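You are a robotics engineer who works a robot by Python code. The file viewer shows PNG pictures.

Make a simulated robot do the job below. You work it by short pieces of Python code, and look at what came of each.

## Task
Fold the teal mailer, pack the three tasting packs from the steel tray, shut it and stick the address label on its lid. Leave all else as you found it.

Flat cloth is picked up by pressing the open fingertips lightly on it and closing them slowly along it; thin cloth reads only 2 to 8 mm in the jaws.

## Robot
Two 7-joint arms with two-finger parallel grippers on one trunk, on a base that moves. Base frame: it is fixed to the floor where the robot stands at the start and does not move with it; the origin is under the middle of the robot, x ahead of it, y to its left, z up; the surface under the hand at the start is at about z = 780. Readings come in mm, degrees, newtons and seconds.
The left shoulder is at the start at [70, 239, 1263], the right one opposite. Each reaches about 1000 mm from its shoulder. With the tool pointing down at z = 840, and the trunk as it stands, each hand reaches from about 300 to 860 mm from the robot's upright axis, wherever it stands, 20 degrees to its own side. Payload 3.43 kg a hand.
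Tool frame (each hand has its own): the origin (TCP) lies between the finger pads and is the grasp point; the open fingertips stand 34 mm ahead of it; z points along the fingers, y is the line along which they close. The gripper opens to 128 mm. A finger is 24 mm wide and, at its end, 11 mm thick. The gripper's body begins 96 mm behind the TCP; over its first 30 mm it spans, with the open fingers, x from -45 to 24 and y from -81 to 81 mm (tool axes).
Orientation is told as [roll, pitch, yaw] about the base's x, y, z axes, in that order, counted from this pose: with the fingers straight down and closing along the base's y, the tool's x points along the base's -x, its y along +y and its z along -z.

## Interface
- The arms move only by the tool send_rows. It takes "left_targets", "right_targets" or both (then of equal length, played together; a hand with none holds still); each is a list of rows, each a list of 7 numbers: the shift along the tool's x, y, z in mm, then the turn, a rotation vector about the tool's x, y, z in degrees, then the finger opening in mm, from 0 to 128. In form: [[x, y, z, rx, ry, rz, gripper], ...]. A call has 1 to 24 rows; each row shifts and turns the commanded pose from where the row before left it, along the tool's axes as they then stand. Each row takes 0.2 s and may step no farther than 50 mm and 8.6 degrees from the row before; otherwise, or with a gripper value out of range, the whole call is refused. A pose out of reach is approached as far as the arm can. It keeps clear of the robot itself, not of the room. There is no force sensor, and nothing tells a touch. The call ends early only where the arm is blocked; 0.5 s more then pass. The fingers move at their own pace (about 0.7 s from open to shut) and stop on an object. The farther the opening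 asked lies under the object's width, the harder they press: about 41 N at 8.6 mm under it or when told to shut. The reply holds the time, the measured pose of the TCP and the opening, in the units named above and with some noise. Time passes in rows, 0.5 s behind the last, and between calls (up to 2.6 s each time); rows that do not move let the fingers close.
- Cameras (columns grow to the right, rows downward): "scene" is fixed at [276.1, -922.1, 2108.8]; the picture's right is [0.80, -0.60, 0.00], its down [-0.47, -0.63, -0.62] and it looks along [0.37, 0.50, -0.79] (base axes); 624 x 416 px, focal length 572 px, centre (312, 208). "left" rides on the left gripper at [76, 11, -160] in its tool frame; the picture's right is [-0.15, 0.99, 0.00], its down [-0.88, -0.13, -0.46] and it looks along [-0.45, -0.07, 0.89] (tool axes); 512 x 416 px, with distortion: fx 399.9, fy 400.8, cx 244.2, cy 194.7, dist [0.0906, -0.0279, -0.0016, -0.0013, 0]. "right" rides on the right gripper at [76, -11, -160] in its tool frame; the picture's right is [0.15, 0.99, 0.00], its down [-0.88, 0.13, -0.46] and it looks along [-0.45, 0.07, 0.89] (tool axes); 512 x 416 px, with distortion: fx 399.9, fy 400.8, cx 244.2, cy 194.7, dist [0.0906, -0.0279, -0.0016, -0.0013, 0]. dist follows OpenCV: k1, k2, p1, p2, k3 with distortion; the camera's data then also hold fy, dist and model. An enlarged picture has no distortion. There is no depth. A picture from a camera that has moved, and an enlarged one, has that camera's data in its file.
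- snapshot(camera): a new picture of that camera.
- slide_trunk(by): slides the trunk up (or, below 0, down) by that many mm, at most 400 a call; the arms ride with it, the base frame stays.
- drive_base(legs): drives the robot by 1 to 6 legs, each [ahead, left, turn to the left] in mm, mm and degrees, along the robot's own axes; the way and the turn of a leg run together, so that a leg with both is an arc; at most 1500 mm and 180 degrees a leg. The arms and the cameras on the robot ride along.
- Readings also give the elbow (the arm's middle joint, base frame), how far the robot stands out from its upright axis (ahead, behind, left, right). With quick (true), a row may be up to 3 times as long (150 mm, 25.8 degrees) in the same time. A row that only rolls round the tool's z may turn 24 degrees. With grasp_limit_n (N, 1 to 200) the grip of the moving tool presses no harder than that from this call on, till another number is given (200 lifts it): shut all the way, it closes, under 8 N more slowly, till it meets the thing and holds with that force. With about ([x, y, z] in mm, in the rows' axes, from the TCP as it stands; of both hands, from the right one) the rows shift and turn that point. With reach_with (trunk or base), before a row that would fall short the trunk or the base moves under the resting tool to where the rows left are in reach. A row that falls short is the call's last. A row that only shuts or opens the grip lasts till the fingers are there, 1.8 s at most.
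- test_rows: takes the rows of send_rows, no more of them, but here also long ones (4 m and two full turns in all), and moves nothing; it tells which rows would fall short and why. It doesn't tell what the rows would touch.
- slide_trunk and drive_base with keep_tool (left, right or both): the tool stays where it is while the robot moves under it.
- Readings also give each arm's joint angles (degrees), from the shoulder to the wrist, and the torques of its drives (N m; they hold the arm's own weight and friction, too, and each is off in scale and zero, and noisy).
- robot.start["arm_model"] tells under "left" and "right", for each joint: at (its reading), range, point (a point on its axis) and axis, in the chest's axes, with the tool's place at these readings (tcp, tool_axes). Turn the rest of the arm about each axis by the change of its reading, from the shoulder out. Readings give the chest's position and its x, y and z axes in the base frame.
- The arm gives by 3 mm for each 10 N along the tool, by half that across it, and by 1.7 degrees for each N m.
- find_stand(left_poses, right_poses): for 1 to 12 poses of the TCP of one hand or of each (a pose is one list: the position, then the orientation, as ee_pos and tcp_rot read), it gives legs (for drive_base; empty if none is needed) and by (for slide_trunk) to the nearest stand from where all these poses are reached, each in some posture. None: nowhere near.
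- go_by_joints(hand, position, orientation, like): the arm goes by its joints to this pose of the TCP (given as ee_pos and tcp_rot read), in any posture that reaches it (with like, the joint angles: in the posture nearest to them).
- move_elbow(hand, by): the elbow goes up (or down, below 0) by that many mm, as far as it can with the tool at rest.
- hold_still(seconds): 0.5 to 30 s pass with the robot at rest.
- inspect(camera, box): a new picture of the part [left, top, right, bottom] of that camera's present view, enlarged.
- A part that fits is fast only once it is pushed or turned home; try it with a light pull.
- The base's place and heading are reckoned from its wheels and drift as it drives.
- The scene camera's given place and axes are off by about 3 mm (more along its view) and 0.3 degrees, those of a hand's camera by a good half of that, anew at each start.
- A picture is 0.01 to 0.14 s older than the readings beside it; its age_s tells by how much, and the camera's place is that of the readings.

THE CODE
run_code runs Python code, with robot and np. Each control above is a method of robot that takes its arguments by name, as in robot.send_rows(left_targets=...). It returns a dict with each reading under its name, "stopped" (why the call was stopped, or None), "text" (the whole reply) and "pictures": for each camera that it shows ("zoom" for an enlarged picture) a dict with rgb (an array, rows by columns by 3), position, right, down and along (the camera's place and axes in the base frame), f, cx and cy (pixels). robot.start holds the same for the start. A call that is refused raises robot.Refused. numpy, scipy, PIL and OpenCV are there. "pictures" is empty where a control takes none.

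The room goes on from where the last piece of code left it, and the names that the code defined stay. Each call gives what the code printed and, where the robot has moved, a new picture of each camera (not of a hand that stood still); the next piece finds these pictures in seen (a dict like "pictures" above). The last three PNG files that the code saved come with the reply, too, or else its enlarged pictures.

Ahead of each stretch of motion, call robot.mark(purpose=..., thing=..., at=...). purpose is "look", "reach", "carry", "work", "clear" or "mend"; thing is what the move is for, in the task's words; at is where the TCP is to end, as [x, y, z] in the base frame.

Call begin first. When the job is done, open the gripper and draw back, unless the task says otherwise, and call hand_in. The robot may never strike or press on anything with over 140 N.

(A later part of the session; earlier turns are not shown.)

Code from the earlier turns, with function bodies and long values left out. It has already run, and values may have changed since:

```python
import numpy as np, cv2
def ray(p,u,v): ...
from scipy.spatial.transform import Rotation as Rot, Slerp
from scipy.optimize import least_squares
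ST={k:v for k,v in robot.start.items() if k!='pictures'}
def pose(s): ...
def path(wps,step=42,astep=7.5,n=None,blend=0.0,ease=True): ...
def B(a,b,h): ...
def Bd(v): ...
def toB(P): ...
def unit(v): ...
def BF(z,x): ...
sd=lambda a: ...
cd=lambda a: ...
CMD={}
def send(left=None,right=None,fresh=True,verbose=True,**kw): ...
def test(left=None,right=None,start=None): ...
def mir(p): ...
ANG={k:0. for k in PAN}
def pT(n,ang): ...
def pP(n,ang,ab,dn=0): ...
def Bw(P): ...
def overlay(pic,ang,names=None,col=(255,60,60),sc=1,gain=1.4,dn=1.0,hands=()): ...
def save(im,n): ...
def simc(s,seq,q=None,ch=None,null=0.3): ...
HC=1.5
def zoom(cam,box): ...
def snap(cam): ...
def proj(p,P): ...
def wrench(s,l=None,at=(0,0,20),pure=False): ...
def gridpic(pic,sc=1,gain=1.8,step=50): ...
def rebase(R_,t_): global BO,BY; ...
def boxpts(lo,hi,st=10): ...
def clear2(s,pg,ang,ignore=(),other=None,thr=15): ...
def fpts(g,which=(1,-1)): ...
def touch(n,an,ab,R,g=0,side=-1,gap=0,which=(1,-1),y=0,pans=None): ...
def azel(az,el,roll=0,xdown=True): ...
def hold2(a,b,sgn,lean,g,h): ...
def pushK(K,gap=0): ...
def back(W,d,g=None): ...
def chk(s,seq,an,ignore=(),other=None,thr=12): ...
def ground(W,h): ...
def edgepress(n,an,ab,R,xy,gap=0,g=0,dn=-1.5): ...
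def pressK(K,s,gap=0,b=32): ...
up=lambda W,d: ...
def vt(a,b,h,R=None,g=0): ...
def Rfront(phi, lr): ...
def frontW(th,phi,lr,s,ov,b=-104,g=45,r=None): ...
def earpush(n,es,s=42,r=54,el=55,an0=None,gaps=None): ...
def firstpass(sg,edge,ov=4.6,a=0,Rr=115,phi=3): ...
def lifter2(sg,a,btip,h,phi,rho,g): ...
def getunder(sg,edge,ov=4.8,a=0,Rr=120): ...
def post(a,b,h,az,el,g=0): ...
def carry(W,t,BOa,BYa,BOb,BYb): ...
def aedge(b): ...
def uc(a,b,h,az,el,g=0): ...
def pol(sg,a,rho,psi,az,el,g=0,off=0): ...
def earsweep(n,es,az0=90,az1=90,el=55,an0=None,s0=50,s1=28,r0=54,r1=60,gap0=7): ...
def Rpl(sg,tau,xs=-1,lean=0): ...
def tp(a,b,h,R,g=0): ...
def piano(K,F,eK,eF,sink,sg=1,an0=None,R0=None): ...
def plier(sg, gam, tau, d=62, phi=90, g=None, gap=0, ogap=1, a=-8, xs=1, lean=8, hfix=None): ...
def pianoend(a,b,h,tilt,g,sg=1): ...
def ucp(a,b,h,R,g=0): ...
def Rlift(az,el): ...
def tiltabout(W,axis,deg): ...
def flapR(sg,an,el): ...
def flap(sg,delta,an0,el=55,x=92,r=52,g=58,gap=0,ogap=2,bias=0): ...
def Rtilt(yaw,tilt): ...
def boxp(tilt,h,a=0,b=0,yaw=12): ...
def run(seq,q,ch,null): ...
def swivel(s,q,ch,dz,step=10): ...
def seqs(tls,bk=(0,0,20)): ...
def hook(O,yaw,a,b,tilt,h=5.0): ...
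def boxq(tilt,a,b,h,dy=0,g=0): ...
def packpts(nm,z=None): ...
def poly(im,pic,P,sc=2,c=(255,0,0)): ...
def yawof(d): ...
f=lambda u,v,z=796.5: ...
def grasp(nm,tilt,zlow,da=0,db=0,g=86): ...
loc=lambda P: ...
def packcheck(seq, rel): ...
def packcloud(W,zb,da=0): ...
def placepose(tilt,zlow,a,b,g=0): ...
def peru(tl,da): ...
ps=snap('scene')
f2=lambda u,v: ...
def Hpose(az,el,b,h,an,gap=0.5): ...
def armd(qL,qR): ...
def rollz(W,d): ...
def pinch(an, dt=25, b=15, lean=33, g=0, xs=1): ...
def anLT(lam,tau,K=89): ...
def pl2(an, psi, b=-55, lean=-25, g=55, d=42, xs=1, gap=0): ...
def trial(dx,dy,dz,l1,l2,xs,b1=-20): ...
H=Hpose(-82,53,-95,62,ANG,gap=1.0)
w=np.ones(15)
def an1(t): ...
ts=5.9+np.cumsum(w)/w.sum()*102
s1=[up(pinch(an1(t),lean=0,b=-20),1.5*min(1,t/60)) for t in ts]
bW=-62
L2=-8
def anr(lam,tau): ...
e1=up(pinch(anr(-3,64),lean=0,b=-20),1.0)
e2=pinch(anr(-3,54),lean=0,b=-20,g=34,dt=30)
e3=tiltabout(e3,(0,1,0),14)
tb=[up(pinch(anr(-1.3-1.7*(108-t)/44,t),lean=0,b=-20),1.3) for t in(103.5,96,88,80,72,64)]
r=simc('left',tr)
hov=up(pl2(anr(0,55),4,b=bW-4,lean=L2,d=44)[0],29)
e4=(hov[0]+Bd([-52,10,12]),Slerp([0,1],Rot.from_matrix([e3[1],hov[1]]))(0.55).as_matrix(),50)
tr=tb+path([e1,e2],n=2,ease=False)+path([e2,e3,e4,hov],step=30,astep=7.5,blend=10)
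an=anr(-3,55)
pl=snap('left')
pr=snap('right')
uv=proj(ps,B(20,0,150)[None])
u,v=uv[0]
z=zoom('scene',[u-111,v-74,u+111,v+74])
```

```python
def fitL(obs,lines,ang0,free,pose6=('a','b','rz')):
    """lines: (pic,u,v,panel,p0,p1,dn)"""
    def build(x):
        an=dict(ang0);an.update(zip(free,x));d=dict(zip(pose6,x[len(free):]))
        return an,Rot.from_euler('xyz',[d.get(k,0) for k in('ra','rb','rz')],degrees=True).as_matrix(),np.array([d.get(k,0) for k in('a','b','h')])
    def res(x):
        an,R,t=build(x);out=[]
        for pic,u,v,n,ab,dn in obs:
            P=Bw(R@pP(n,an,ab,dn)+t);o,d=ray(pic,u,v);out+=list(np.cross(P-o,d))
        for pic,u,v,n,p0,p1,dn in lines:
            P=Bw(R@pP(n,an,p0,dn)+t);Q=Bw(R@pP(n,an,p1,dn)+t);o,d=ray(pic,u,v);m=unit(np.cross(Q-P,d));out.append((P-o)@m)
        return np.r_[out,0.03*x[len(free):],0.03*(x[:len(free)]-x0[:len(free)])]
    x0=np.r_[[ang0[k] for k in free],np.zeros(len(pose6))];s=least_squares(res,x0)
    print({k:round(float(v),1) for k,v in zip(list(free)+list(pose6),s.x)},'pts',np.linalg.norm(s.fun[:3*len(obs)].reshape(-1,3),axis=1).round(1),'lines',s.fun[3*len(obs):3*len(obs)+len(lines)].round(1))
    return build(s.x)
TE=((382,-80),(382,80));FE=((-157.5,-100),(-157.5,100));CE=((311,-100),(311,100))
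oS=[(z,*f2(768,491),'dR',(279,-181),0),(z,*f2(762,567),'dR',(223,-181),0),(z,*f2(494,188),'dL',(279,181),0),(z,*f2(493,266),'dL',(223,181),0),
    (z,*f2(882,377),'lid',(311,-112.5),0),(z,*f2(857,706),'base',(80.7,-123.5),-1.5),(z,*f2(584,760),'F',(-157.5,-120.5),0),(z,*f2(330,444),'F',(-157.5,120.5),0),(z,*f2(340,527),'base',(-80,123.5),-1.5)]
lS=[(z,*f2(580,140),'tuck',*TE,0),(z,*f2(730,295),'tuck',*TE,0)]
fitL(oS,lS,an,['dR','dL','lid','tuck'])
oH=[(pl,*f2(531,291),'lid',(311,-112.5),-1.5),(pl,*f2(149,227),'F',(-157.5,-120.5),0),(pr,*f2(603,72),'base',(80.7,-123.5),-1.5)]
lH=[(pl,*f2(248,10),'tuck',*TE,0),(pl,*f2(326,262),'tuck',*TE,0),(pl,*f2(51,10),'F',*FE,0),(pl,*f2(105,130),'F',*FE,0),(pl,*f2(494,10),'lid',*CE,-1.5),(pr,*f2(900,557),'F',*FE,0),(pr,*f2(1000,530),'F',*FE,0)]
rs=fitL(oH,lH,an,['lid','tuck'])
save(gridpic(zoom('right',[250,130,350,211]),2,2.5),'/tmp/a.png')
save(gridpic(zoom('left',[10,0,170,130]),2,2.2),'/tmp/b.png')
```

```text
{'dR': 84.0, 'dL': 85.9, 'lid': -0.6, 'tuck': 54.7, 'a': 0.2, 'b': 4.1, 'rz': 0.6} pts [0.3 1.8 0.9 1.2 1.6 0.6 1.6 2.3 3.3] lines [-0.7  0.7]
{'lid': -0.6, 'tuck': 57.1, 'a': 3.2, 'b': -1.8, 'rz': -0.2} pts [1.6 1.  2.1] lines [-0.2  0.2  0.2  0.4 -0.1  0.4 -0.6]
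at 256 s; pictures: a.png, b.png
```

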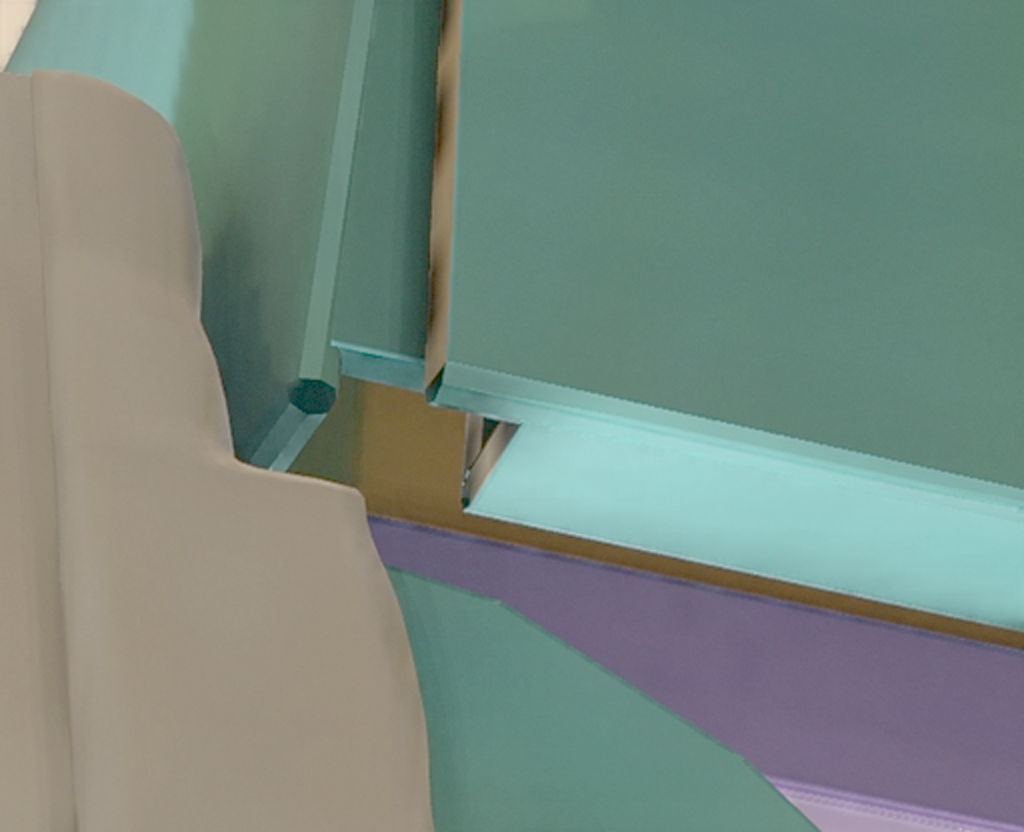

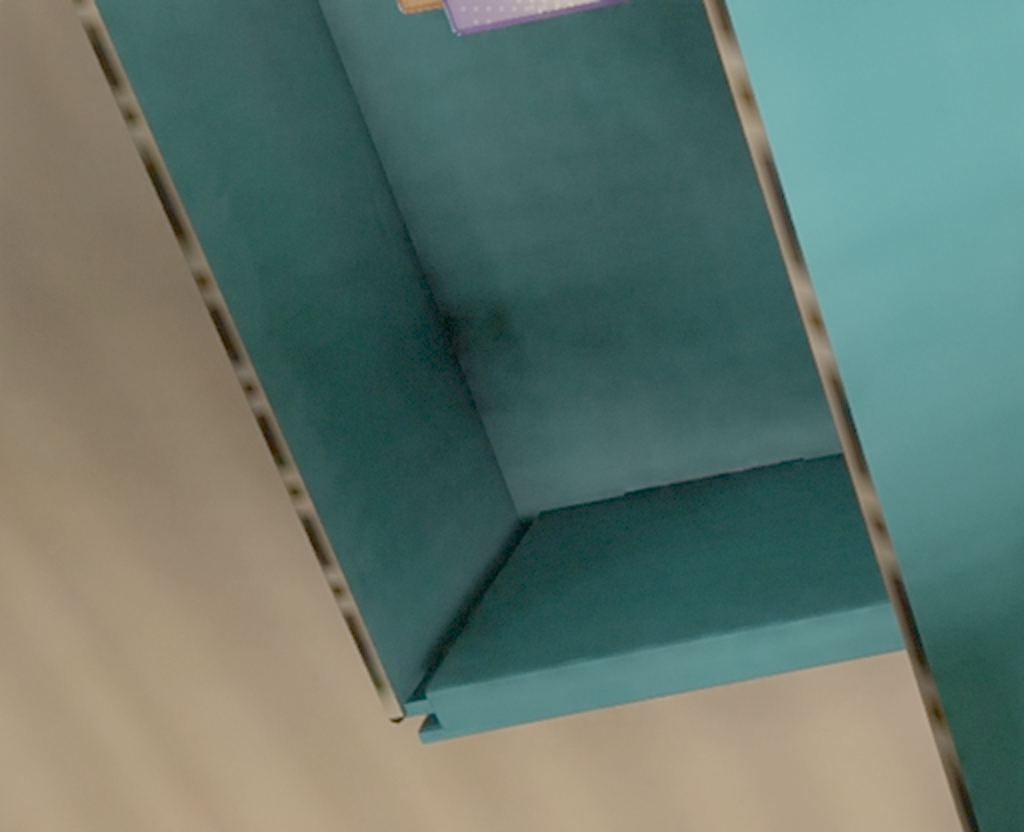

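```python
rebase(np.eye(3),[3.2,-1.0,0]);ANG.update(lid=-0.6,tuck=56.5,dR=83,dL=86.5)
def anLT(lam,tau,K=87):
    an=dict(ANG);an['K']=K;an['lid']=90+lam-K;an['tuck']=tau;an['dL']=an['dR']=89;return an
bW=-66
P2=lambda lam,tau,psi,d=43,g=55,gap=0:pl2(anLT(lam,tau),psi,b=bW,lean=L2,d=d,g=g,gap=gap)
c0_=P2(-3.6,56.5,4,d=41,gap=4)[0]
sq=path([CMD['left'],c0_],n=3)+[P2(*x)[0] for x in[(-2,57,4,41),(2,57.5,4,41),(8,58,4,41),(14,58.5,4,41),(20,59,4,41),(24,59.5,4,41),(26,60,4,41)]]
print([toB(x[0]).round().tolist() for x in sq])
robot.mark(purpose='work',thing="mailer's lid",at=sq[-1][0].tolist())
send(left=sq,fresh=False)
print(wrench('left',pure=True),wrench('right',pure=True))
def look(an,c=(10,0,130),w=111):
    global pl,pr,z
    pl=snap('left');pr=snap('right')
    save(overlay(pl,an,names=['K','lid','tuck','F','oR'],sc=2,gain=1.8,dn=-1.5),'/tmp/a.png')
    save(overlay(pr,an,names=['K','lid','tuck','dR','oR'],sc=2,gain=2.0,dn=-1.5),'/tmp/b.png')
    u,v=proj(ps,B(*c)[None])[0]
    z=zoom('scene',[u-w,v-w*2/3,u+w,v+w*2/3]);save(gridpic(z,2,1.9),'/tmp/c.png')
look(anLT(26,60),w=96)
```

```text
[[80.0, -72.0, 323.0], [89.0, -73.0, 310.0], [94.0, -73.0, 304.0], [86.0, -73.0, 300.0], [72.0, -73.0, 297.0], [53.0, -73.0, 291.0], [35.0, -73.0, 283.0], [17.0, -73.0, 273.0], [7.0, -73.0, 265.0], [1.0, -73.0, 261.0]]
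t 258.2 stopped None
["left joints allow a turn about the tool's z of: [150.0, -210.0]"]
left [ 847.6 -140.2 1041. ] B [ -1.8 -74.4 261. ] rpy [4.4, -8.0, -94.0] g 54.4 err [-3.2 -1.3  0.5] 0.5deg 
   q [61.2, 48.7, -76.4, 118.2, 68.8, -82.1, -26.1] el [669.6, 190.5, 1282.7] tq [18.13, 5.08, 8.81, 2.52, 0.02, -0.65, -0.03]
right [ 948.  -187.5  870.1] B [ 101.  -116.3   90.1] rpy [-0.2, -36.8, 95.2] g 0.2 err [-0.  -2.1  0.9] 0.3deg 
   q [58.3, 1.7, -92.2, 52.5, -81.5, 43.7, 121.3] el [755.1, -569.1, 1196.0] tq [27.38, -4.8, 7.16, 2.43, 0.32, -0.5, 0.01]
base [323.9, -347.1, -0.5] chest [329.3, -344.1, 1421.7]
(array([-0.9, -0.4, -1.6]), array([ 0.,  0., -0.])) (array([ 0.3, -0.5, -0.5]), array([ 0.,  0., -0.]))
at 258 s; pictures: scene, left, a.png, b.png, c.png
```

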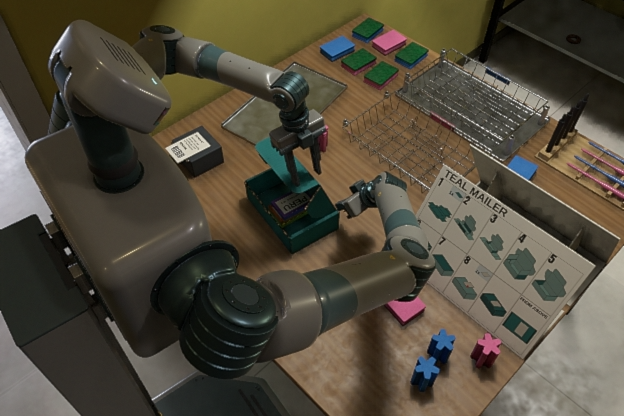

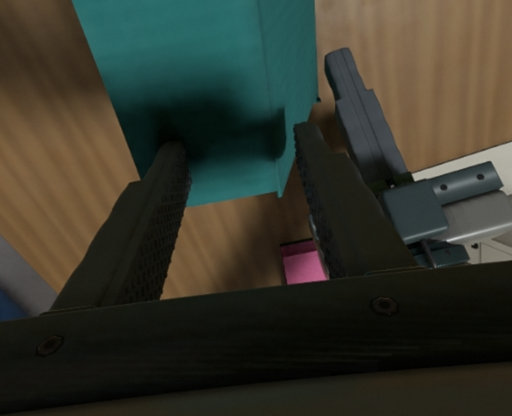

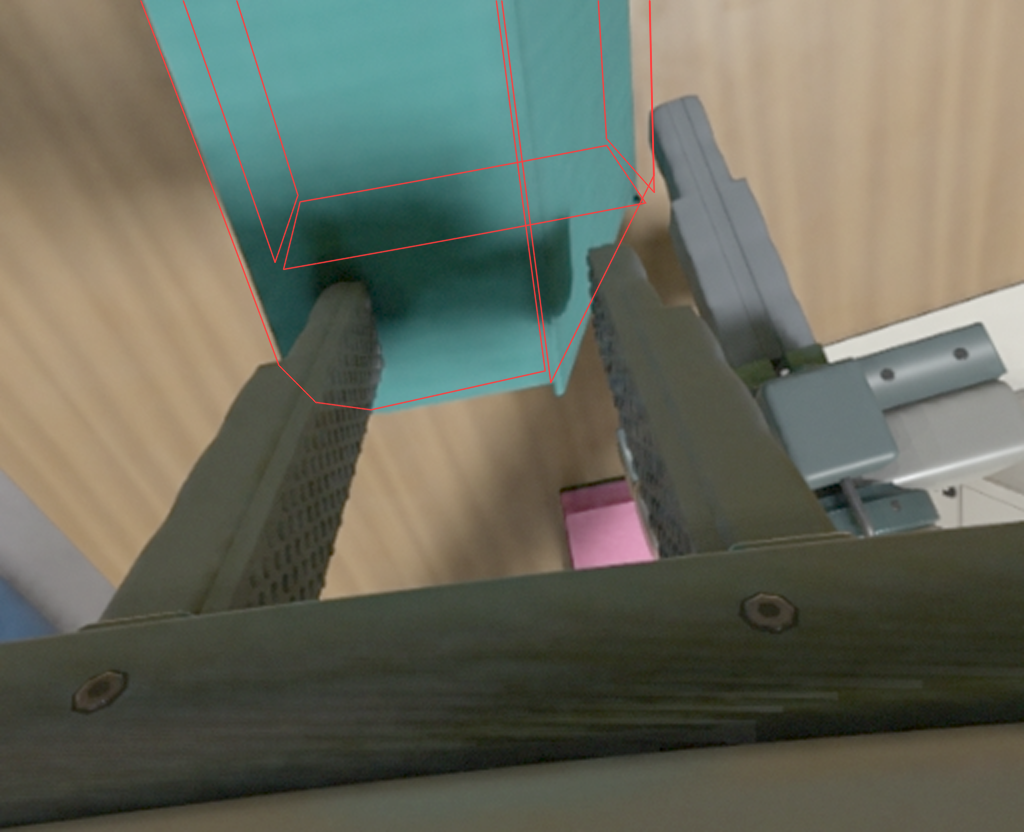

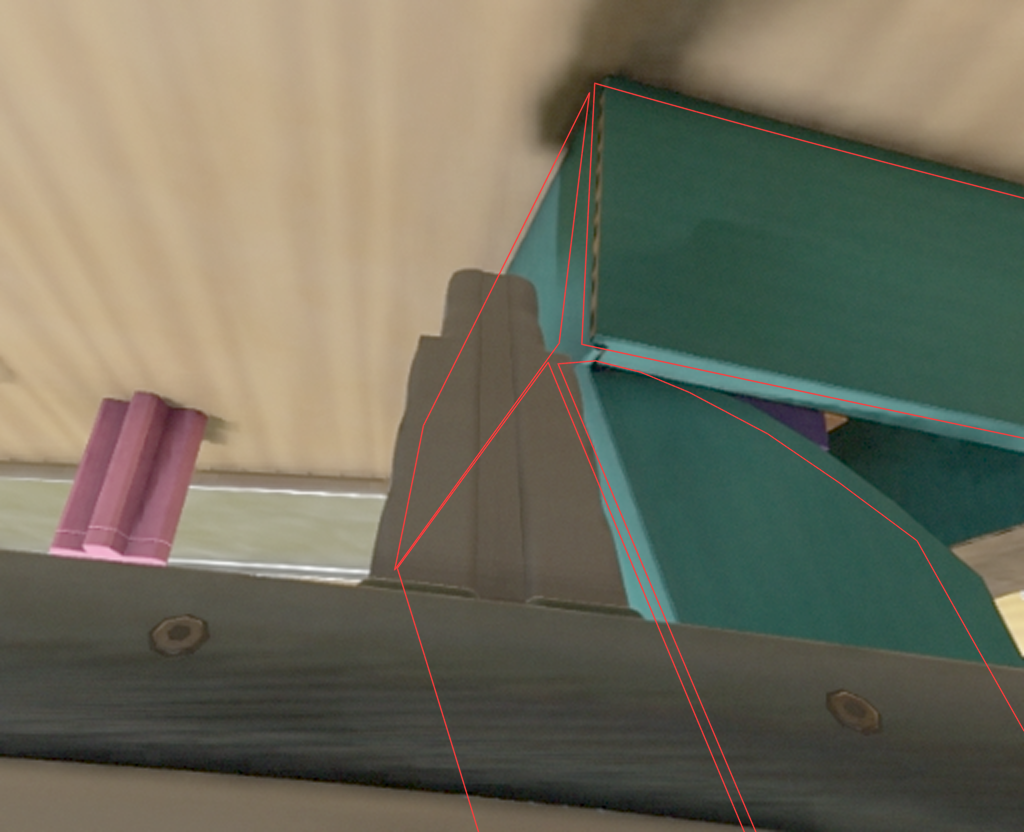

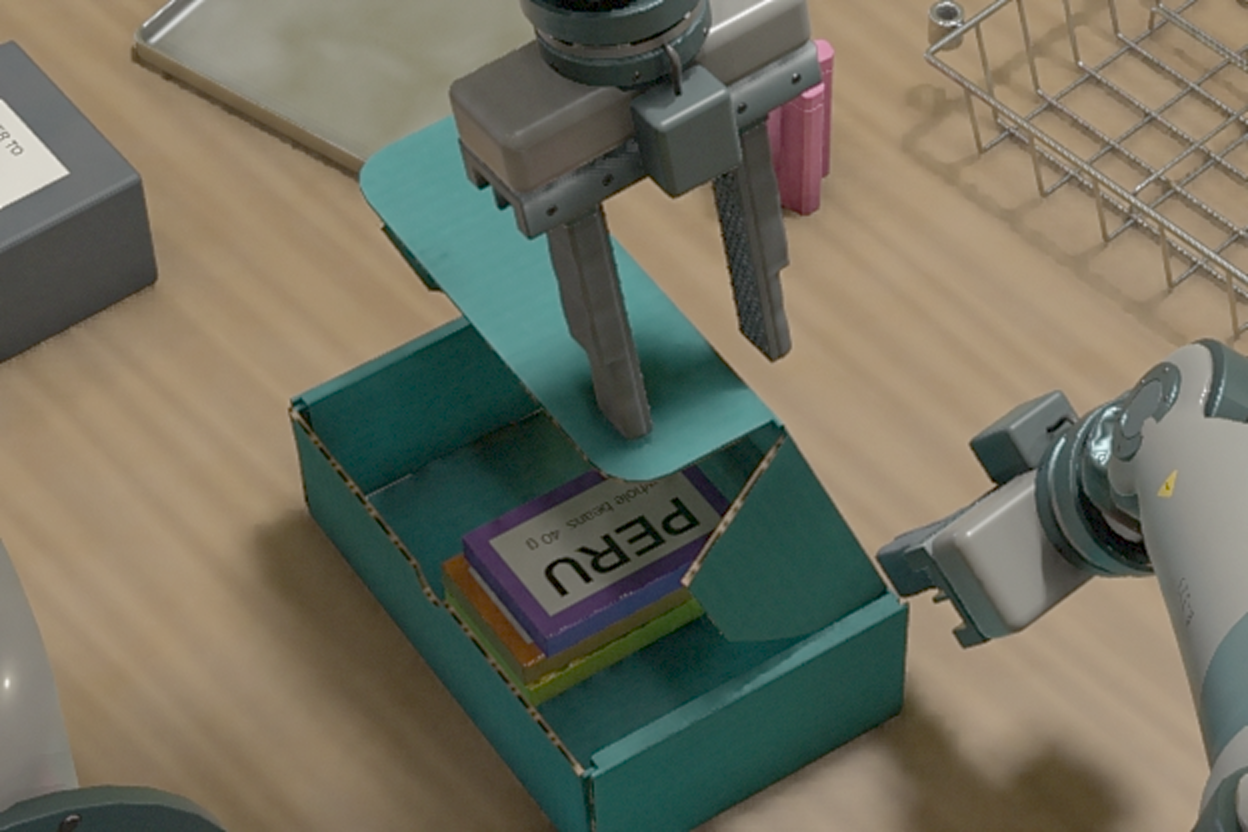

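```python
an=anLT(25,60,K=90)
oS=[(z,*f2(686,583),'dR',(279,-181),0),(z,*f2(727,636),'dR',(223,-181),0),(z,*f2(385,227),'dL',(279,181),0),(z,*f2(431,288),'dL',(223,181),0),
    (z,*f2(783,428),'lid',(311,-112.5),0),(z,*f2(903,711),'base',(80.7,-123.5),-1.5),(z,*f2(584,773),'F',(-157.5,-120.5),0),(z,*f2(293,409),'F',(-157.5,120.5),0),(z,*f2(306,505),'base',(-80,123.5),-1.5)]
lS=[(z,*f2(470,320),'tuck',*TE,0),(z,*f2(570,435),'tuck',*TE,0)]
fitL(oS,lS,an,['dR','dL','lid','tuck'])
oH=[(pl,*f2(559,394),'lid',(311,-112.5),-1.5),(pl,*f2(638,199),'K',(157.5,-120.5),0),(pr,*f2(605,73),'base',(80.7,-123.5),-1.5),(pr,*f2(983,577),'dR',(223,-181),-1.5),(pr,*f2(579,366),'lid',(157.5,-112.5),-1.5)]
lH=[(pl,*f2(148,10),'tuck',*TE,-1.5),(pl,*f2(262,300),'tuck',*TE,-1.5),(pl,*f2(513,10),'lid',*CE,-1.5),(pr,*f2(1000,531),'F',*FE,0),(pl,*f2(631,10),'K',(157.5,-100),(157.5,100),-1.5)]
rs=fitL(oH,lH,an,['K','lid','tuck'])
save(gridpic(zoom('right',[270,140,420,262]),2,2.5),'/tmp/a.png')
u,v=proj(ps,B(0,110,130)[None])[0]
save(gridpic(zoom('scene',[u-42,v-28,u+42,v+28]),2,2.3),'/tmp/b.png')
```

```text
{'dR': 85.1, 'dL': 86.8, 'lid': 22.2, 'tuck': 69.4, 'a': -4.2, 'b': 5.4, 'rz': 0.4} pts [0.8 0.8 0.9 0.7 0.3 0.5 0.7 2.4 2.9] lines [-0.3  0.3]
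{'K': 91.0, 'lid': 20.9, 'tuck': 68.6, 'a': -3.7, 'b': -4.1, 'rz': 0.9} pts [2.  2.2 0.2 5.3 1. ] lines [-0.   0.1  0.8  0.3  1.4]
at 258 s; pictures: a.png, b.png
```

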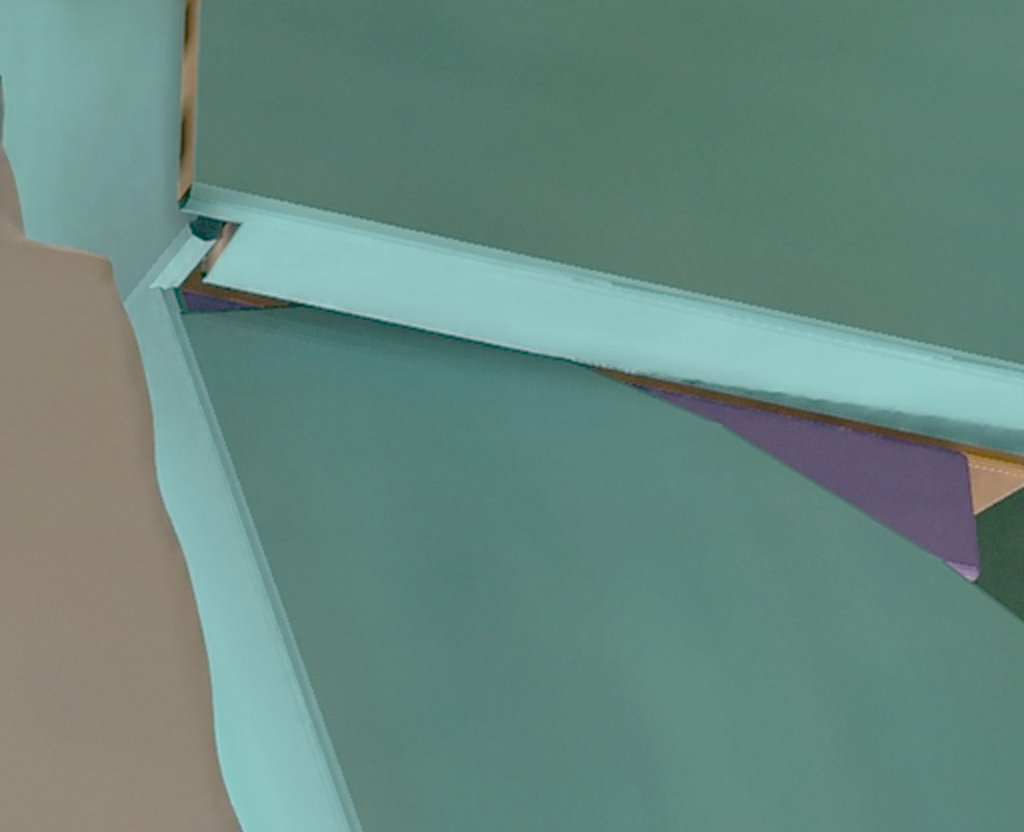

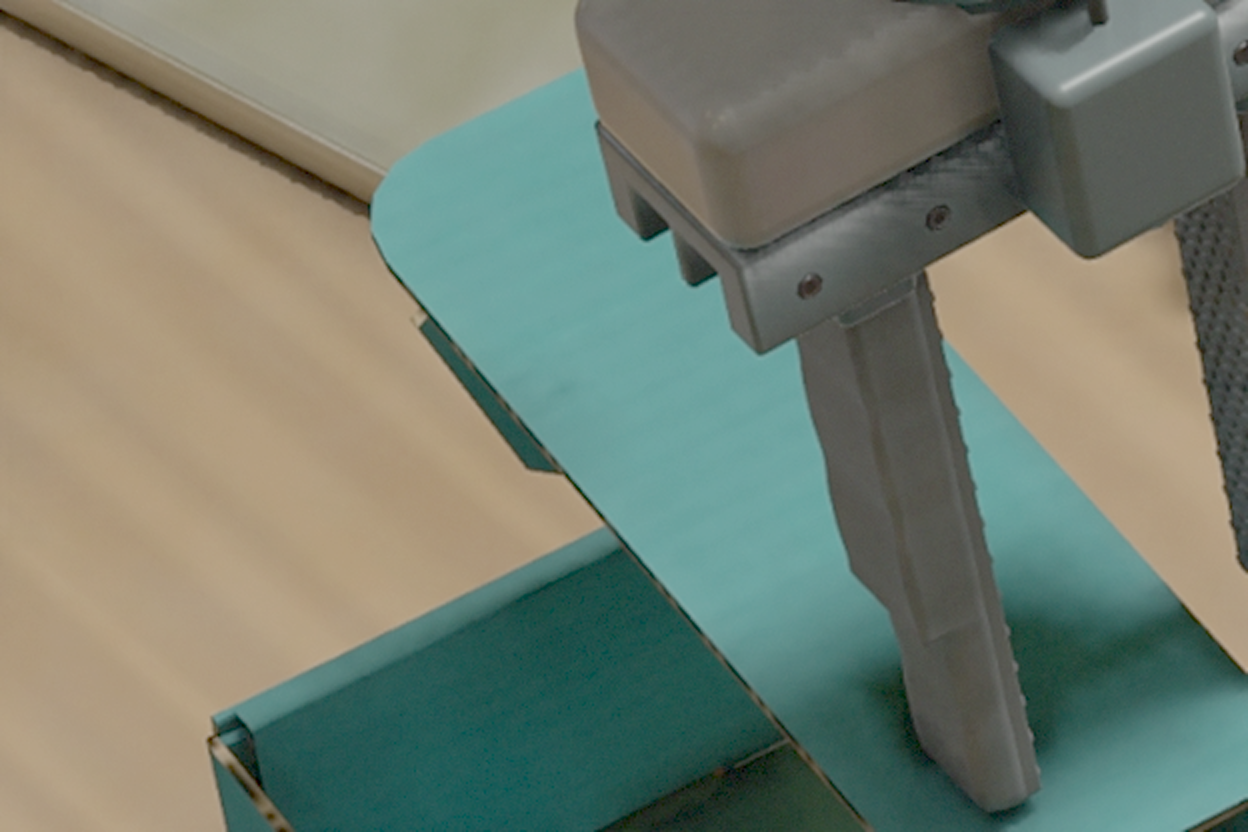

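```python
rebase(np.eye(3),[-2,0,0]);ANG.update(K=90)
def anLT(lam,tau,K=89.5):
    an=dict(ANG);an['K']=K;an['lid']=90+lam-K;an['tuck']=tau;an['dL']=an['dR']=89;return an
def onT(an,n,side):
    p,R=pose('left');g=ST['left_grip_width'];sB=(1 if R[:,1]@Bd([-1,0,0])>0 else -1)*side
    T=pT(n,an);P=toB(np.array([[x,sB*(g/2+y),34.] for x in(-12,12) for y in(1,11)])@R.T+p)
    return ((P-T[:3,3])@T[:3,:3]-[311,0,HC]).round(1)
print(onT(anLT(22.2,69),'tuck',1))
H2=(H[0]+Bd([-6.5,0,0]),H[1],0)
LT=[(25,69,4),(31,69,5),(37,70,7),(43,73,10),(48,77,13),(52,83,17),(55,91,21),(57,99,24),(58.5,105,26),(59,107,27)]
for x in LT+[(63,109,28),(67,108,28),(71,103,28)]:
    an=anLT(*x[:2]);W,ga,dA=P2(*x,d=42)
    print(x,'tip',pP('tuck',an,(382,0))[[0,2]].round(),'TCP',toB(W[0]).round(),'A gap %.1f at %.0f'%(ga,dA),clear2('left',W,an,('tuck','lid'),H2,12))
```

```text
[[ 47.5 -90.9  -6.1]
 [ 57.5 -90.8  -5.6]
 [ 47.1 -67.1  -2.8]
 [ 57.1 -67.1  -2.2]]
(25, 69, 4) tip [-56. 214.] TCP [ -1. -73. 255.] A gap 13.0 at 4 {}
(31, 69, 5) tip [-69. 199.] TCP [-15. -73. 243.] A gap 11.1 at 9 {'other': ('f+', 60)}
(37, 70, 7) tip [-80. 182.] TCP [-29. -73. 230.] A gap 8.9 at 13 {'other': ('f+', 59)}
(43, 73, 10) tip [-89. 161.] TCP [-41. -73. 215.] A gap 6.6 at 17 {'other': ('f+', 60)}
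(48, 77, 13) tip [-92. 142.] TCP [-50. -73. 200.] A gap 4.6 at 22 {}
(52, 83, 17) tip [-91. 124.] TCP [-55. -73. 188.] A gap 3.7 at 26 {}
(55, 91, 21) tip [-85. 109.] TCP [-57. -73. 177.] A gap 3.7 at 31 {}
(57, 99, 24) tip [-78.  98.] TCP [-56. -73. 169.] A gap 4.6 at 36 {}
(58.5, 105, 26) tip [-71.  92.] TCP [-54. -73. 164.] A gap 5.6 at 40 {}
(59, 107, 27) tip [-69.  90.] TCP [-54. -73. 163.] A gap 6.2 at 41 {}
(63, 109, 28) tip [-67.  79.] TCP [-56. -73. 153.] A gap 5.0 at 45 {}
(67, 108, 28) tip [-68.  69.] TCP [-58. -73. 143.] A gap 2.4 at 47 {}
(71, 103, 28) tip [-73.  59.] TCP [-62. -73. 133.] A gap -1.1 at 47 {'F': ('f-', 4.3)}
at 258 s; pictures: none, as the robot has not moved
```

```python
LT=[(25.5,69,4.5,46.5,55),(31,69,5.5,46.5,55),(37,70,7.5,46,55),(43,73,10,46,55),(48,77,13,46,50),(52,83,17,45.5,50),(55,91,21,45,50),(57,98,24,45,50),(58.3,103,26,45,50),(59,106,27,45,50)]
sq=[P2(*x)[0] for x in LT]
print([round(P2(*x)[1],1) for x in LT])
robot.mark(purpose='work',thing="mailer's lid",at=sq[-1][0].tolist())
send(left=sq,right=path([CMD['right'],H2],n=3),fresh=False)
print(wrench('left',pure=True),wrench('right',pure=True))
look(anLT(59,106),c=(-5,0,90),w=84)
```

```text
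[np.float64(8.8), np.float64(7.1), np.float64(5.4), np.float64(2.8), np.float64(-3.4), np.float64(-3.9), np.float64(-3.4), np.float64(-2.7), np.float64(-1.7), np.float64(-1.1)]
t 260.7 stopped None
["left joints allow a turn about the tool's z of: [200.0, -270.0]", "right joints allow a turn about the tool's z of: [50.0, -290.0]"]
left [ 787.7 -136.3  941.2] B [-59.8 -73.7 161.2] rpy [27.1, -7.0, -97.0] g 50.5 err [-2.3 -0.6  2.2] 0.4deg 
   q [40.1, 53.7, -82.2, 129.6, 21.7, -69.1, -12.4] el [580.6, 218.4, 1210.2] tq [14.69, 9.3, 8.35, 3.88, -1.45, -0.2, -0.04]
right [ 940.9 -186.1  870.2] B [  95.8 -115.3   90.2] rpy [-0.3, -36.8, 95.2] g 0.2 err [-0.7 -1.   1. ] 0.3deg 
   q [58.3, 2.3, -93.0, 54.5, -82.4, 42.9, 123.2] el [755.8, -578.0, 1196.6] tq [25.77, -5.85, 6.3, 3.57, 0.5, -0.05, 0.01]
base [323.9, -347.1, -0.5] chest [328.4, -345.1, 1421.4]
(array([ 5. , -0.9, -2. ]), array([-0., -0.,  0.])) (array([-2.1, -0. , -1.3]), array([-0., -0.,  0.]))
at 261 s; pictures: scene, right, left, a.png, b.png, c.png
```

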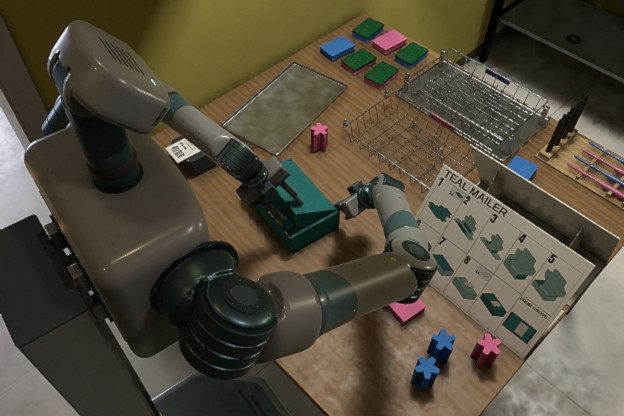

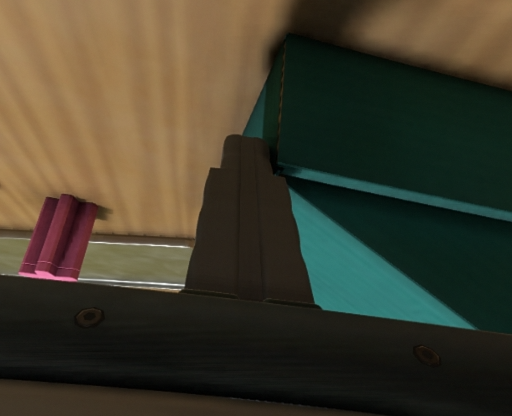

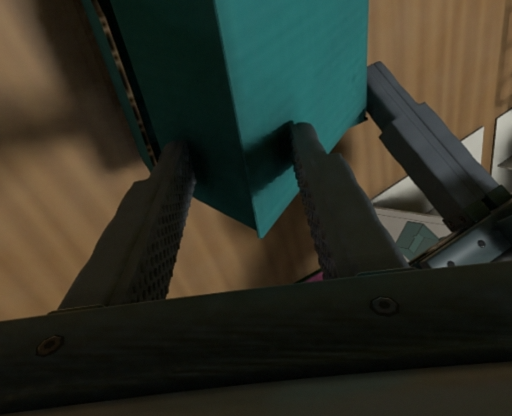

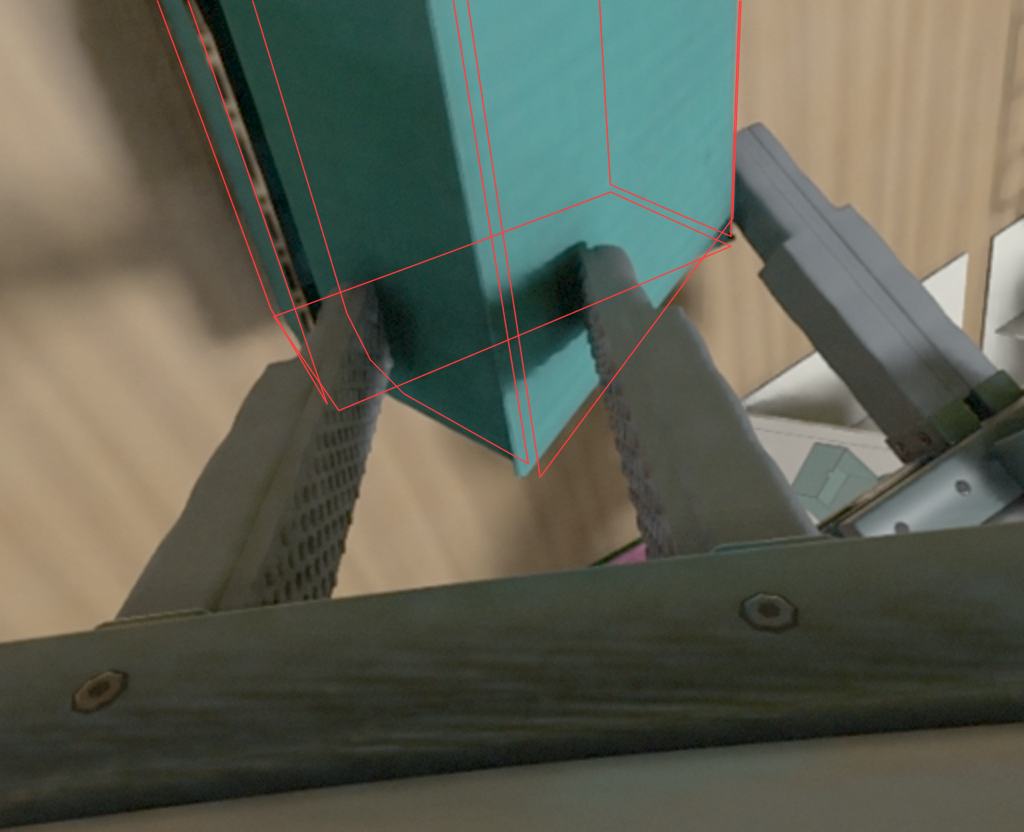

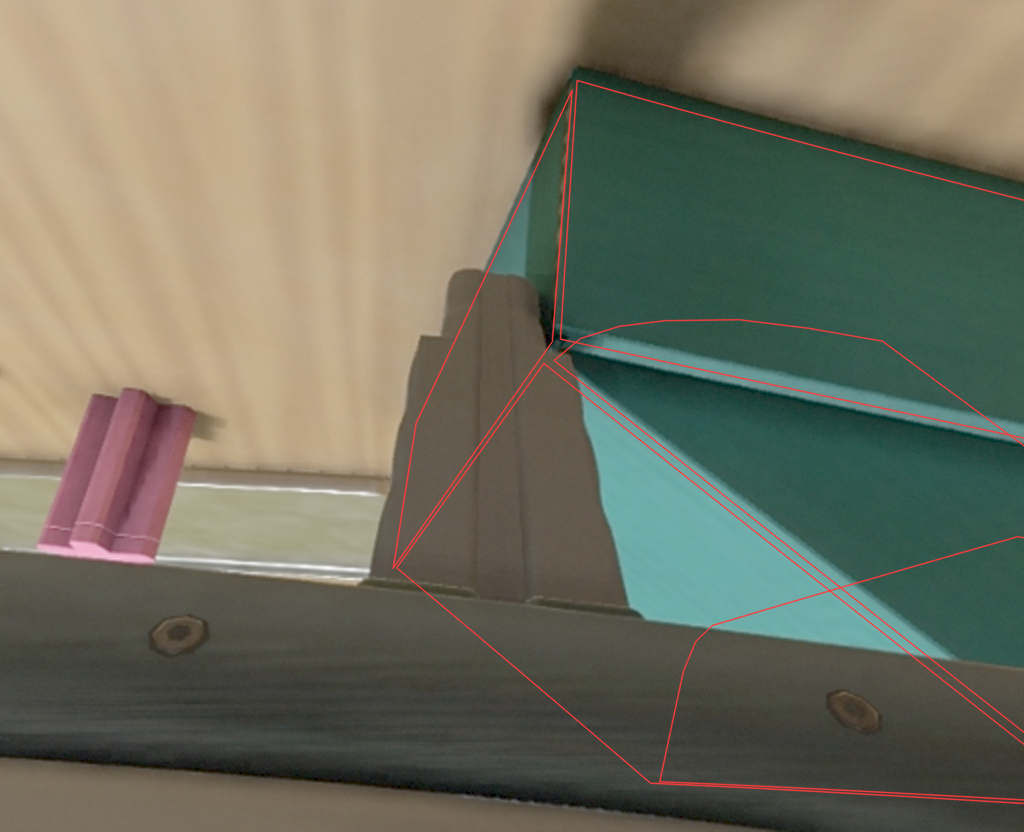

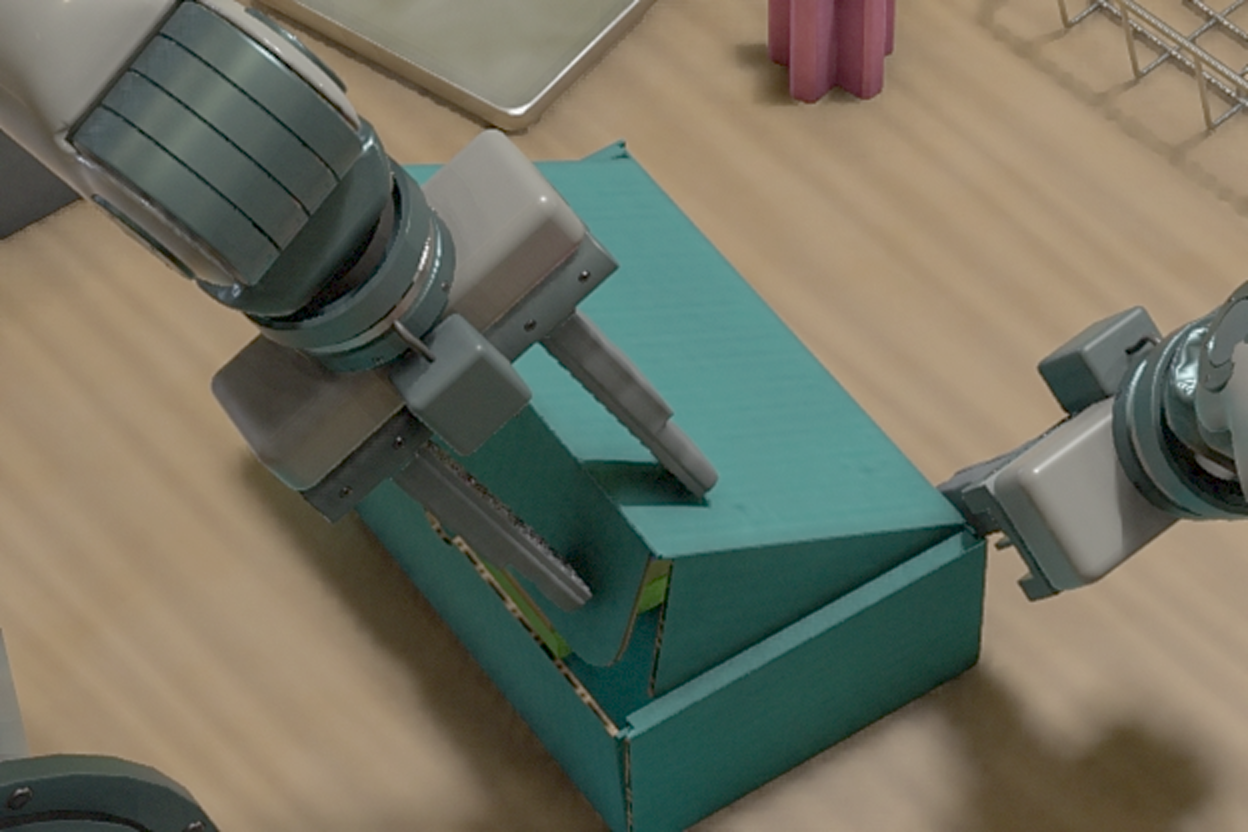

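```python
an=anLT(61,103)
oH=[(pl,*f2(524,474),'lid',(311,-112.5),0),(pl,*f2(733,236),'K',(157.5,-120.5),0),(pr,*f2(577,66),'base',(80.7,-123.5),-1.5)]
lH=[(pl,*f2(223,10),'tuck',*TE,-1.5),(pl,*f2(305,285),'tuck',*TE,-1.5),(pl,*f2(197,10),'F',*FE,0),(pl,*f2(297,298),'F',*FE,0),(pl,*f2(430,10),'tuck',*CE,-1.5),(pl,*f2(738,10),'K',(157.5,-100),(157.5,100),-1.5)]
a_,R_,t_=fitL(oH,lH,an,['K','lid','tuck'])
print('tip',pP('tuck',a_,(382,0),-1.5).round(1),'F top inner',pP('F',a_,(-157.5,0),1.5).round(1),'lam',a_['K']+a_['lid']-90)
oS=[(z,*f2(653,695),'dR',(279,-181),0),(z,*f2(658,557),'lid',(311,-112.5),0),(z,*f2(977,662),'base',(80.7,-123.5),-1.5),(z,*f2(620,735),'F',(-157.5,-120.5),0),(z,*f2(622,145),'K',(157.5,120.5),0),(z,*f2(983,538),'K',(157.5,-120.5),0)]
lS=[(z,*f2(520,588),'tuck',*TE,-1.5),(z,*f2(565,642),'tuck',*TE,-1.5),(z,*f2(490,578),'F',*FE,0)]
a2,_,_=fitL(oS,lS,an,['K','lid','tuck'])
print('tip',pP('tuck',a2,(382,0),-1.5).round(1),'lam',a2['K']+a2['lid']-90)
print(onT(a_,'tuck',1),onT(a_,'lid',-1))
u,v=proj(ps,B(50,110,90)[None])[0]
save(gridpic(zoom('scene',[u-36,v-24,u+36,v+24]),2,2.0),'/tmp/b.png')
```

```text
{'K': 88.6, 'lid': 62.5, 'tuck': 99.1, 'a': -0.4, 'b': -2.3, 'rz': 0.5} pts [0.4 1.3 1.5] lines [ 1.3 -1.3  0.1 -0.2 -0.4 -1.1]
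tip [-78.7   0.   87.5] F top inner [-80.4   0.   79.7] lam 61.125448654309366
{'K': 90.9, 'lid': 59.7, 'tuck': 101.9, 'a': -1.9, 'b': 5.3, 'rz': 0.9} pts [0.6 1.4 1.1 1.  0.5 2.6] lines [-0.1  0.1 -0.2]
tip [-78.4   0.   87.8] lam 60.5862288291076
[[ 36.4 -90.2  -3.5]
 [ 43.7 -90.1 -10.3]
 [ 38.6 -66.4  -0.9]
 [ 45.9 -66.4  -7.8]] [[-31.8 -90.5  -6.9]
 [-37.5 -90.6 -15.2]
 [-34.7 -66.7  -5.2]
 [-40.3 -66.8 -13.4]]
at 261 s; pictures: b.png
```

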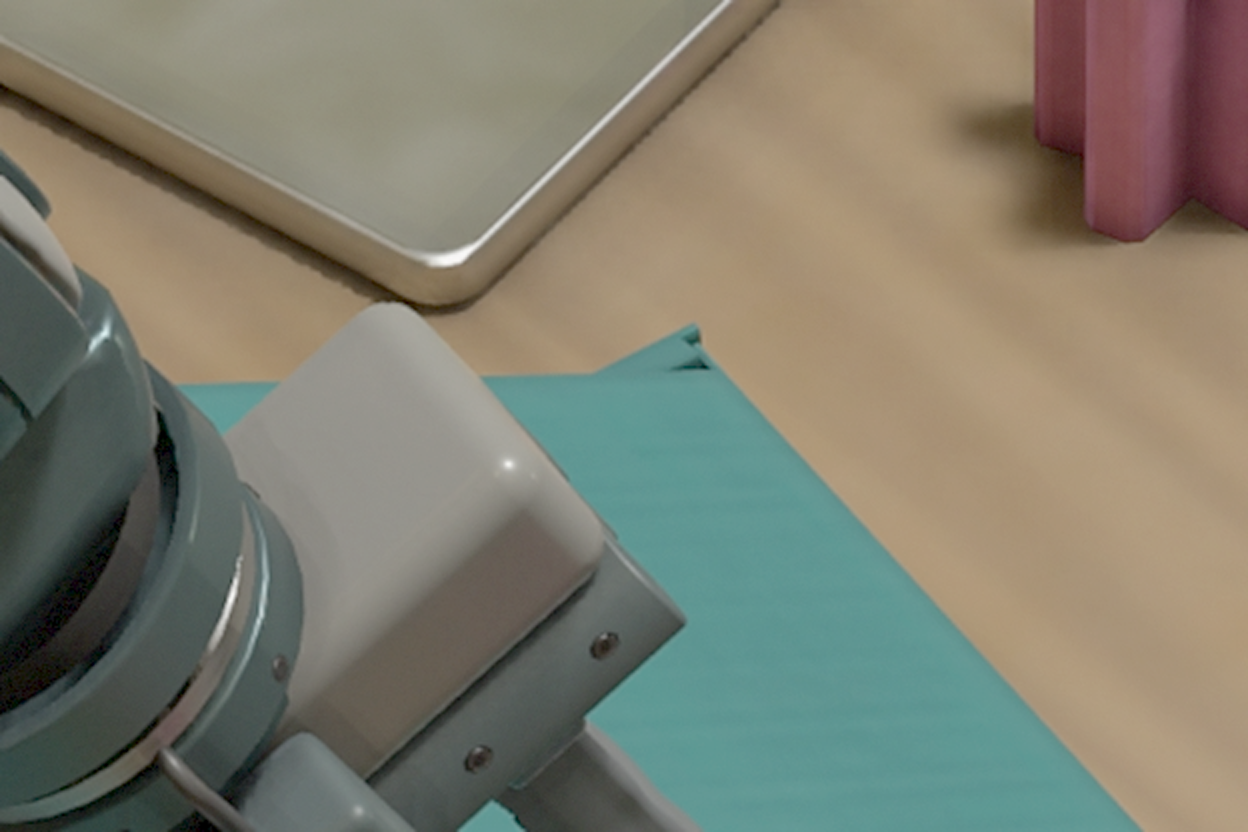

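```python
C=CMD['left']
sh=lambda W,a,h,b=0:(W[0]+Bd([a,b,h]),W[1],W[2])
sq=[sh(C,3.5,-0.5),sh(C,5,-6),sh(C,5,-13),sh(C,3.5,-20),sh(C,1.5,-25.5)]
def onA(a,h,psi,g,b=-66,lean=-8):
    # pose with the back finger's lowest pad corner at (a,b,h)
    z0=np.array([sd(psi),0,-cd(psi)]);R=BF(z0*cd(lean)+np.array([0,1.,0])*sd(lean),(0,1,0))
    sA_=1 if R[:,1]@Bd([1,0,0])>0 else -1
    return B(a,b,h)-R@[12,sA_*(g/2+1),34.],R,g
W=sq[-1];sA_=1 if W[1][:,1]@Bd([1,0,0])>0 else -1
PA=toB(W[0]+W[1]@[12,sA_*26,34.]);print(PA)
sq+=[onA(PA[0],PA[2]-0.5,21,64,b=PA[1]),onA(PA[0],PA[2]-1.5,16,78,b=PA[1])]
for x in sq: print(toB(x[0]+x[1]@[12,-sA_*(x[2]/2+1),34.]).round(),toB(x[0]+x[1]@[12,-sA_*(x[2]/2+11),34.]).round())
robot.mark(purpose='work',thing="mailer's lid",at=sq[-1][0].tolist())
send(left=sq[:5],fresh=False)
print(wrench('left',pure=True),wrench('right',pure=True))
look(anLT(71,103),c=(-5,0,90),w=84)
```

```text
[-16.85617209 -66.         113.78443925]
[-61. -66. 115.] [-70. -66. 111.]
[-60. -66. 110.] [-69. -66. 105.]
[-60. -66. 103.] [-69. -66.  98.]
[-61. -66.  96.] [-70. -66.  91.]
[-63. -66.  90.] [-72. -66.  86.]
[-78. -66.  90.] [-88. -66.  86.]
[-94. -66.  90.] [-103.  -66.   87.]
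t 262.3 stopped None
["left joints allow a turn about the tool's z of: [210.0, -270.0]"]
left [ 789.1 -136.8  915.9] B [-58.4 -74.1 135.9] rpy [27.8, -7.1, -97.2] g 51.2 err [-2.4 -1.   2.4] 0.7deg 
   q [38.9, 53.0, -83.7, 126.4, 18.8, -65.9, -11.7] el [580.2, 210.8, 1202.8] tq [13.18, 10.59, 7.05, 3.33, -1.01, -0.78, 0.08]
right [ 941.  -186.1  870.2] B [  95.9 -115.3   90.2] rpy [-0.3, -36.8, 95.2] g 0.2 err [-0.6 -1.   1. ] 0.3deg 
   q [58.4, 2.3, -93.0, 54.6, -82.5, 42.9, 123.4] el [755.8, -578.0, 1196.6] tq [25.5, -6.13, 6.38, 3.77, 0.58, 0.08, 0.01]
base [323.9, -347.2, -0.5] chest [328.5, -344.0, 1422.2]
(array([ 3.3,  0.8, -3.6]), array([-0.,  0.,  0.])) (array([-2.7, -0.2, -1. ]), array([-0., -0.,  0.]))
at 262 s; pictures: scene, left, a.png, b.png, c.png
```

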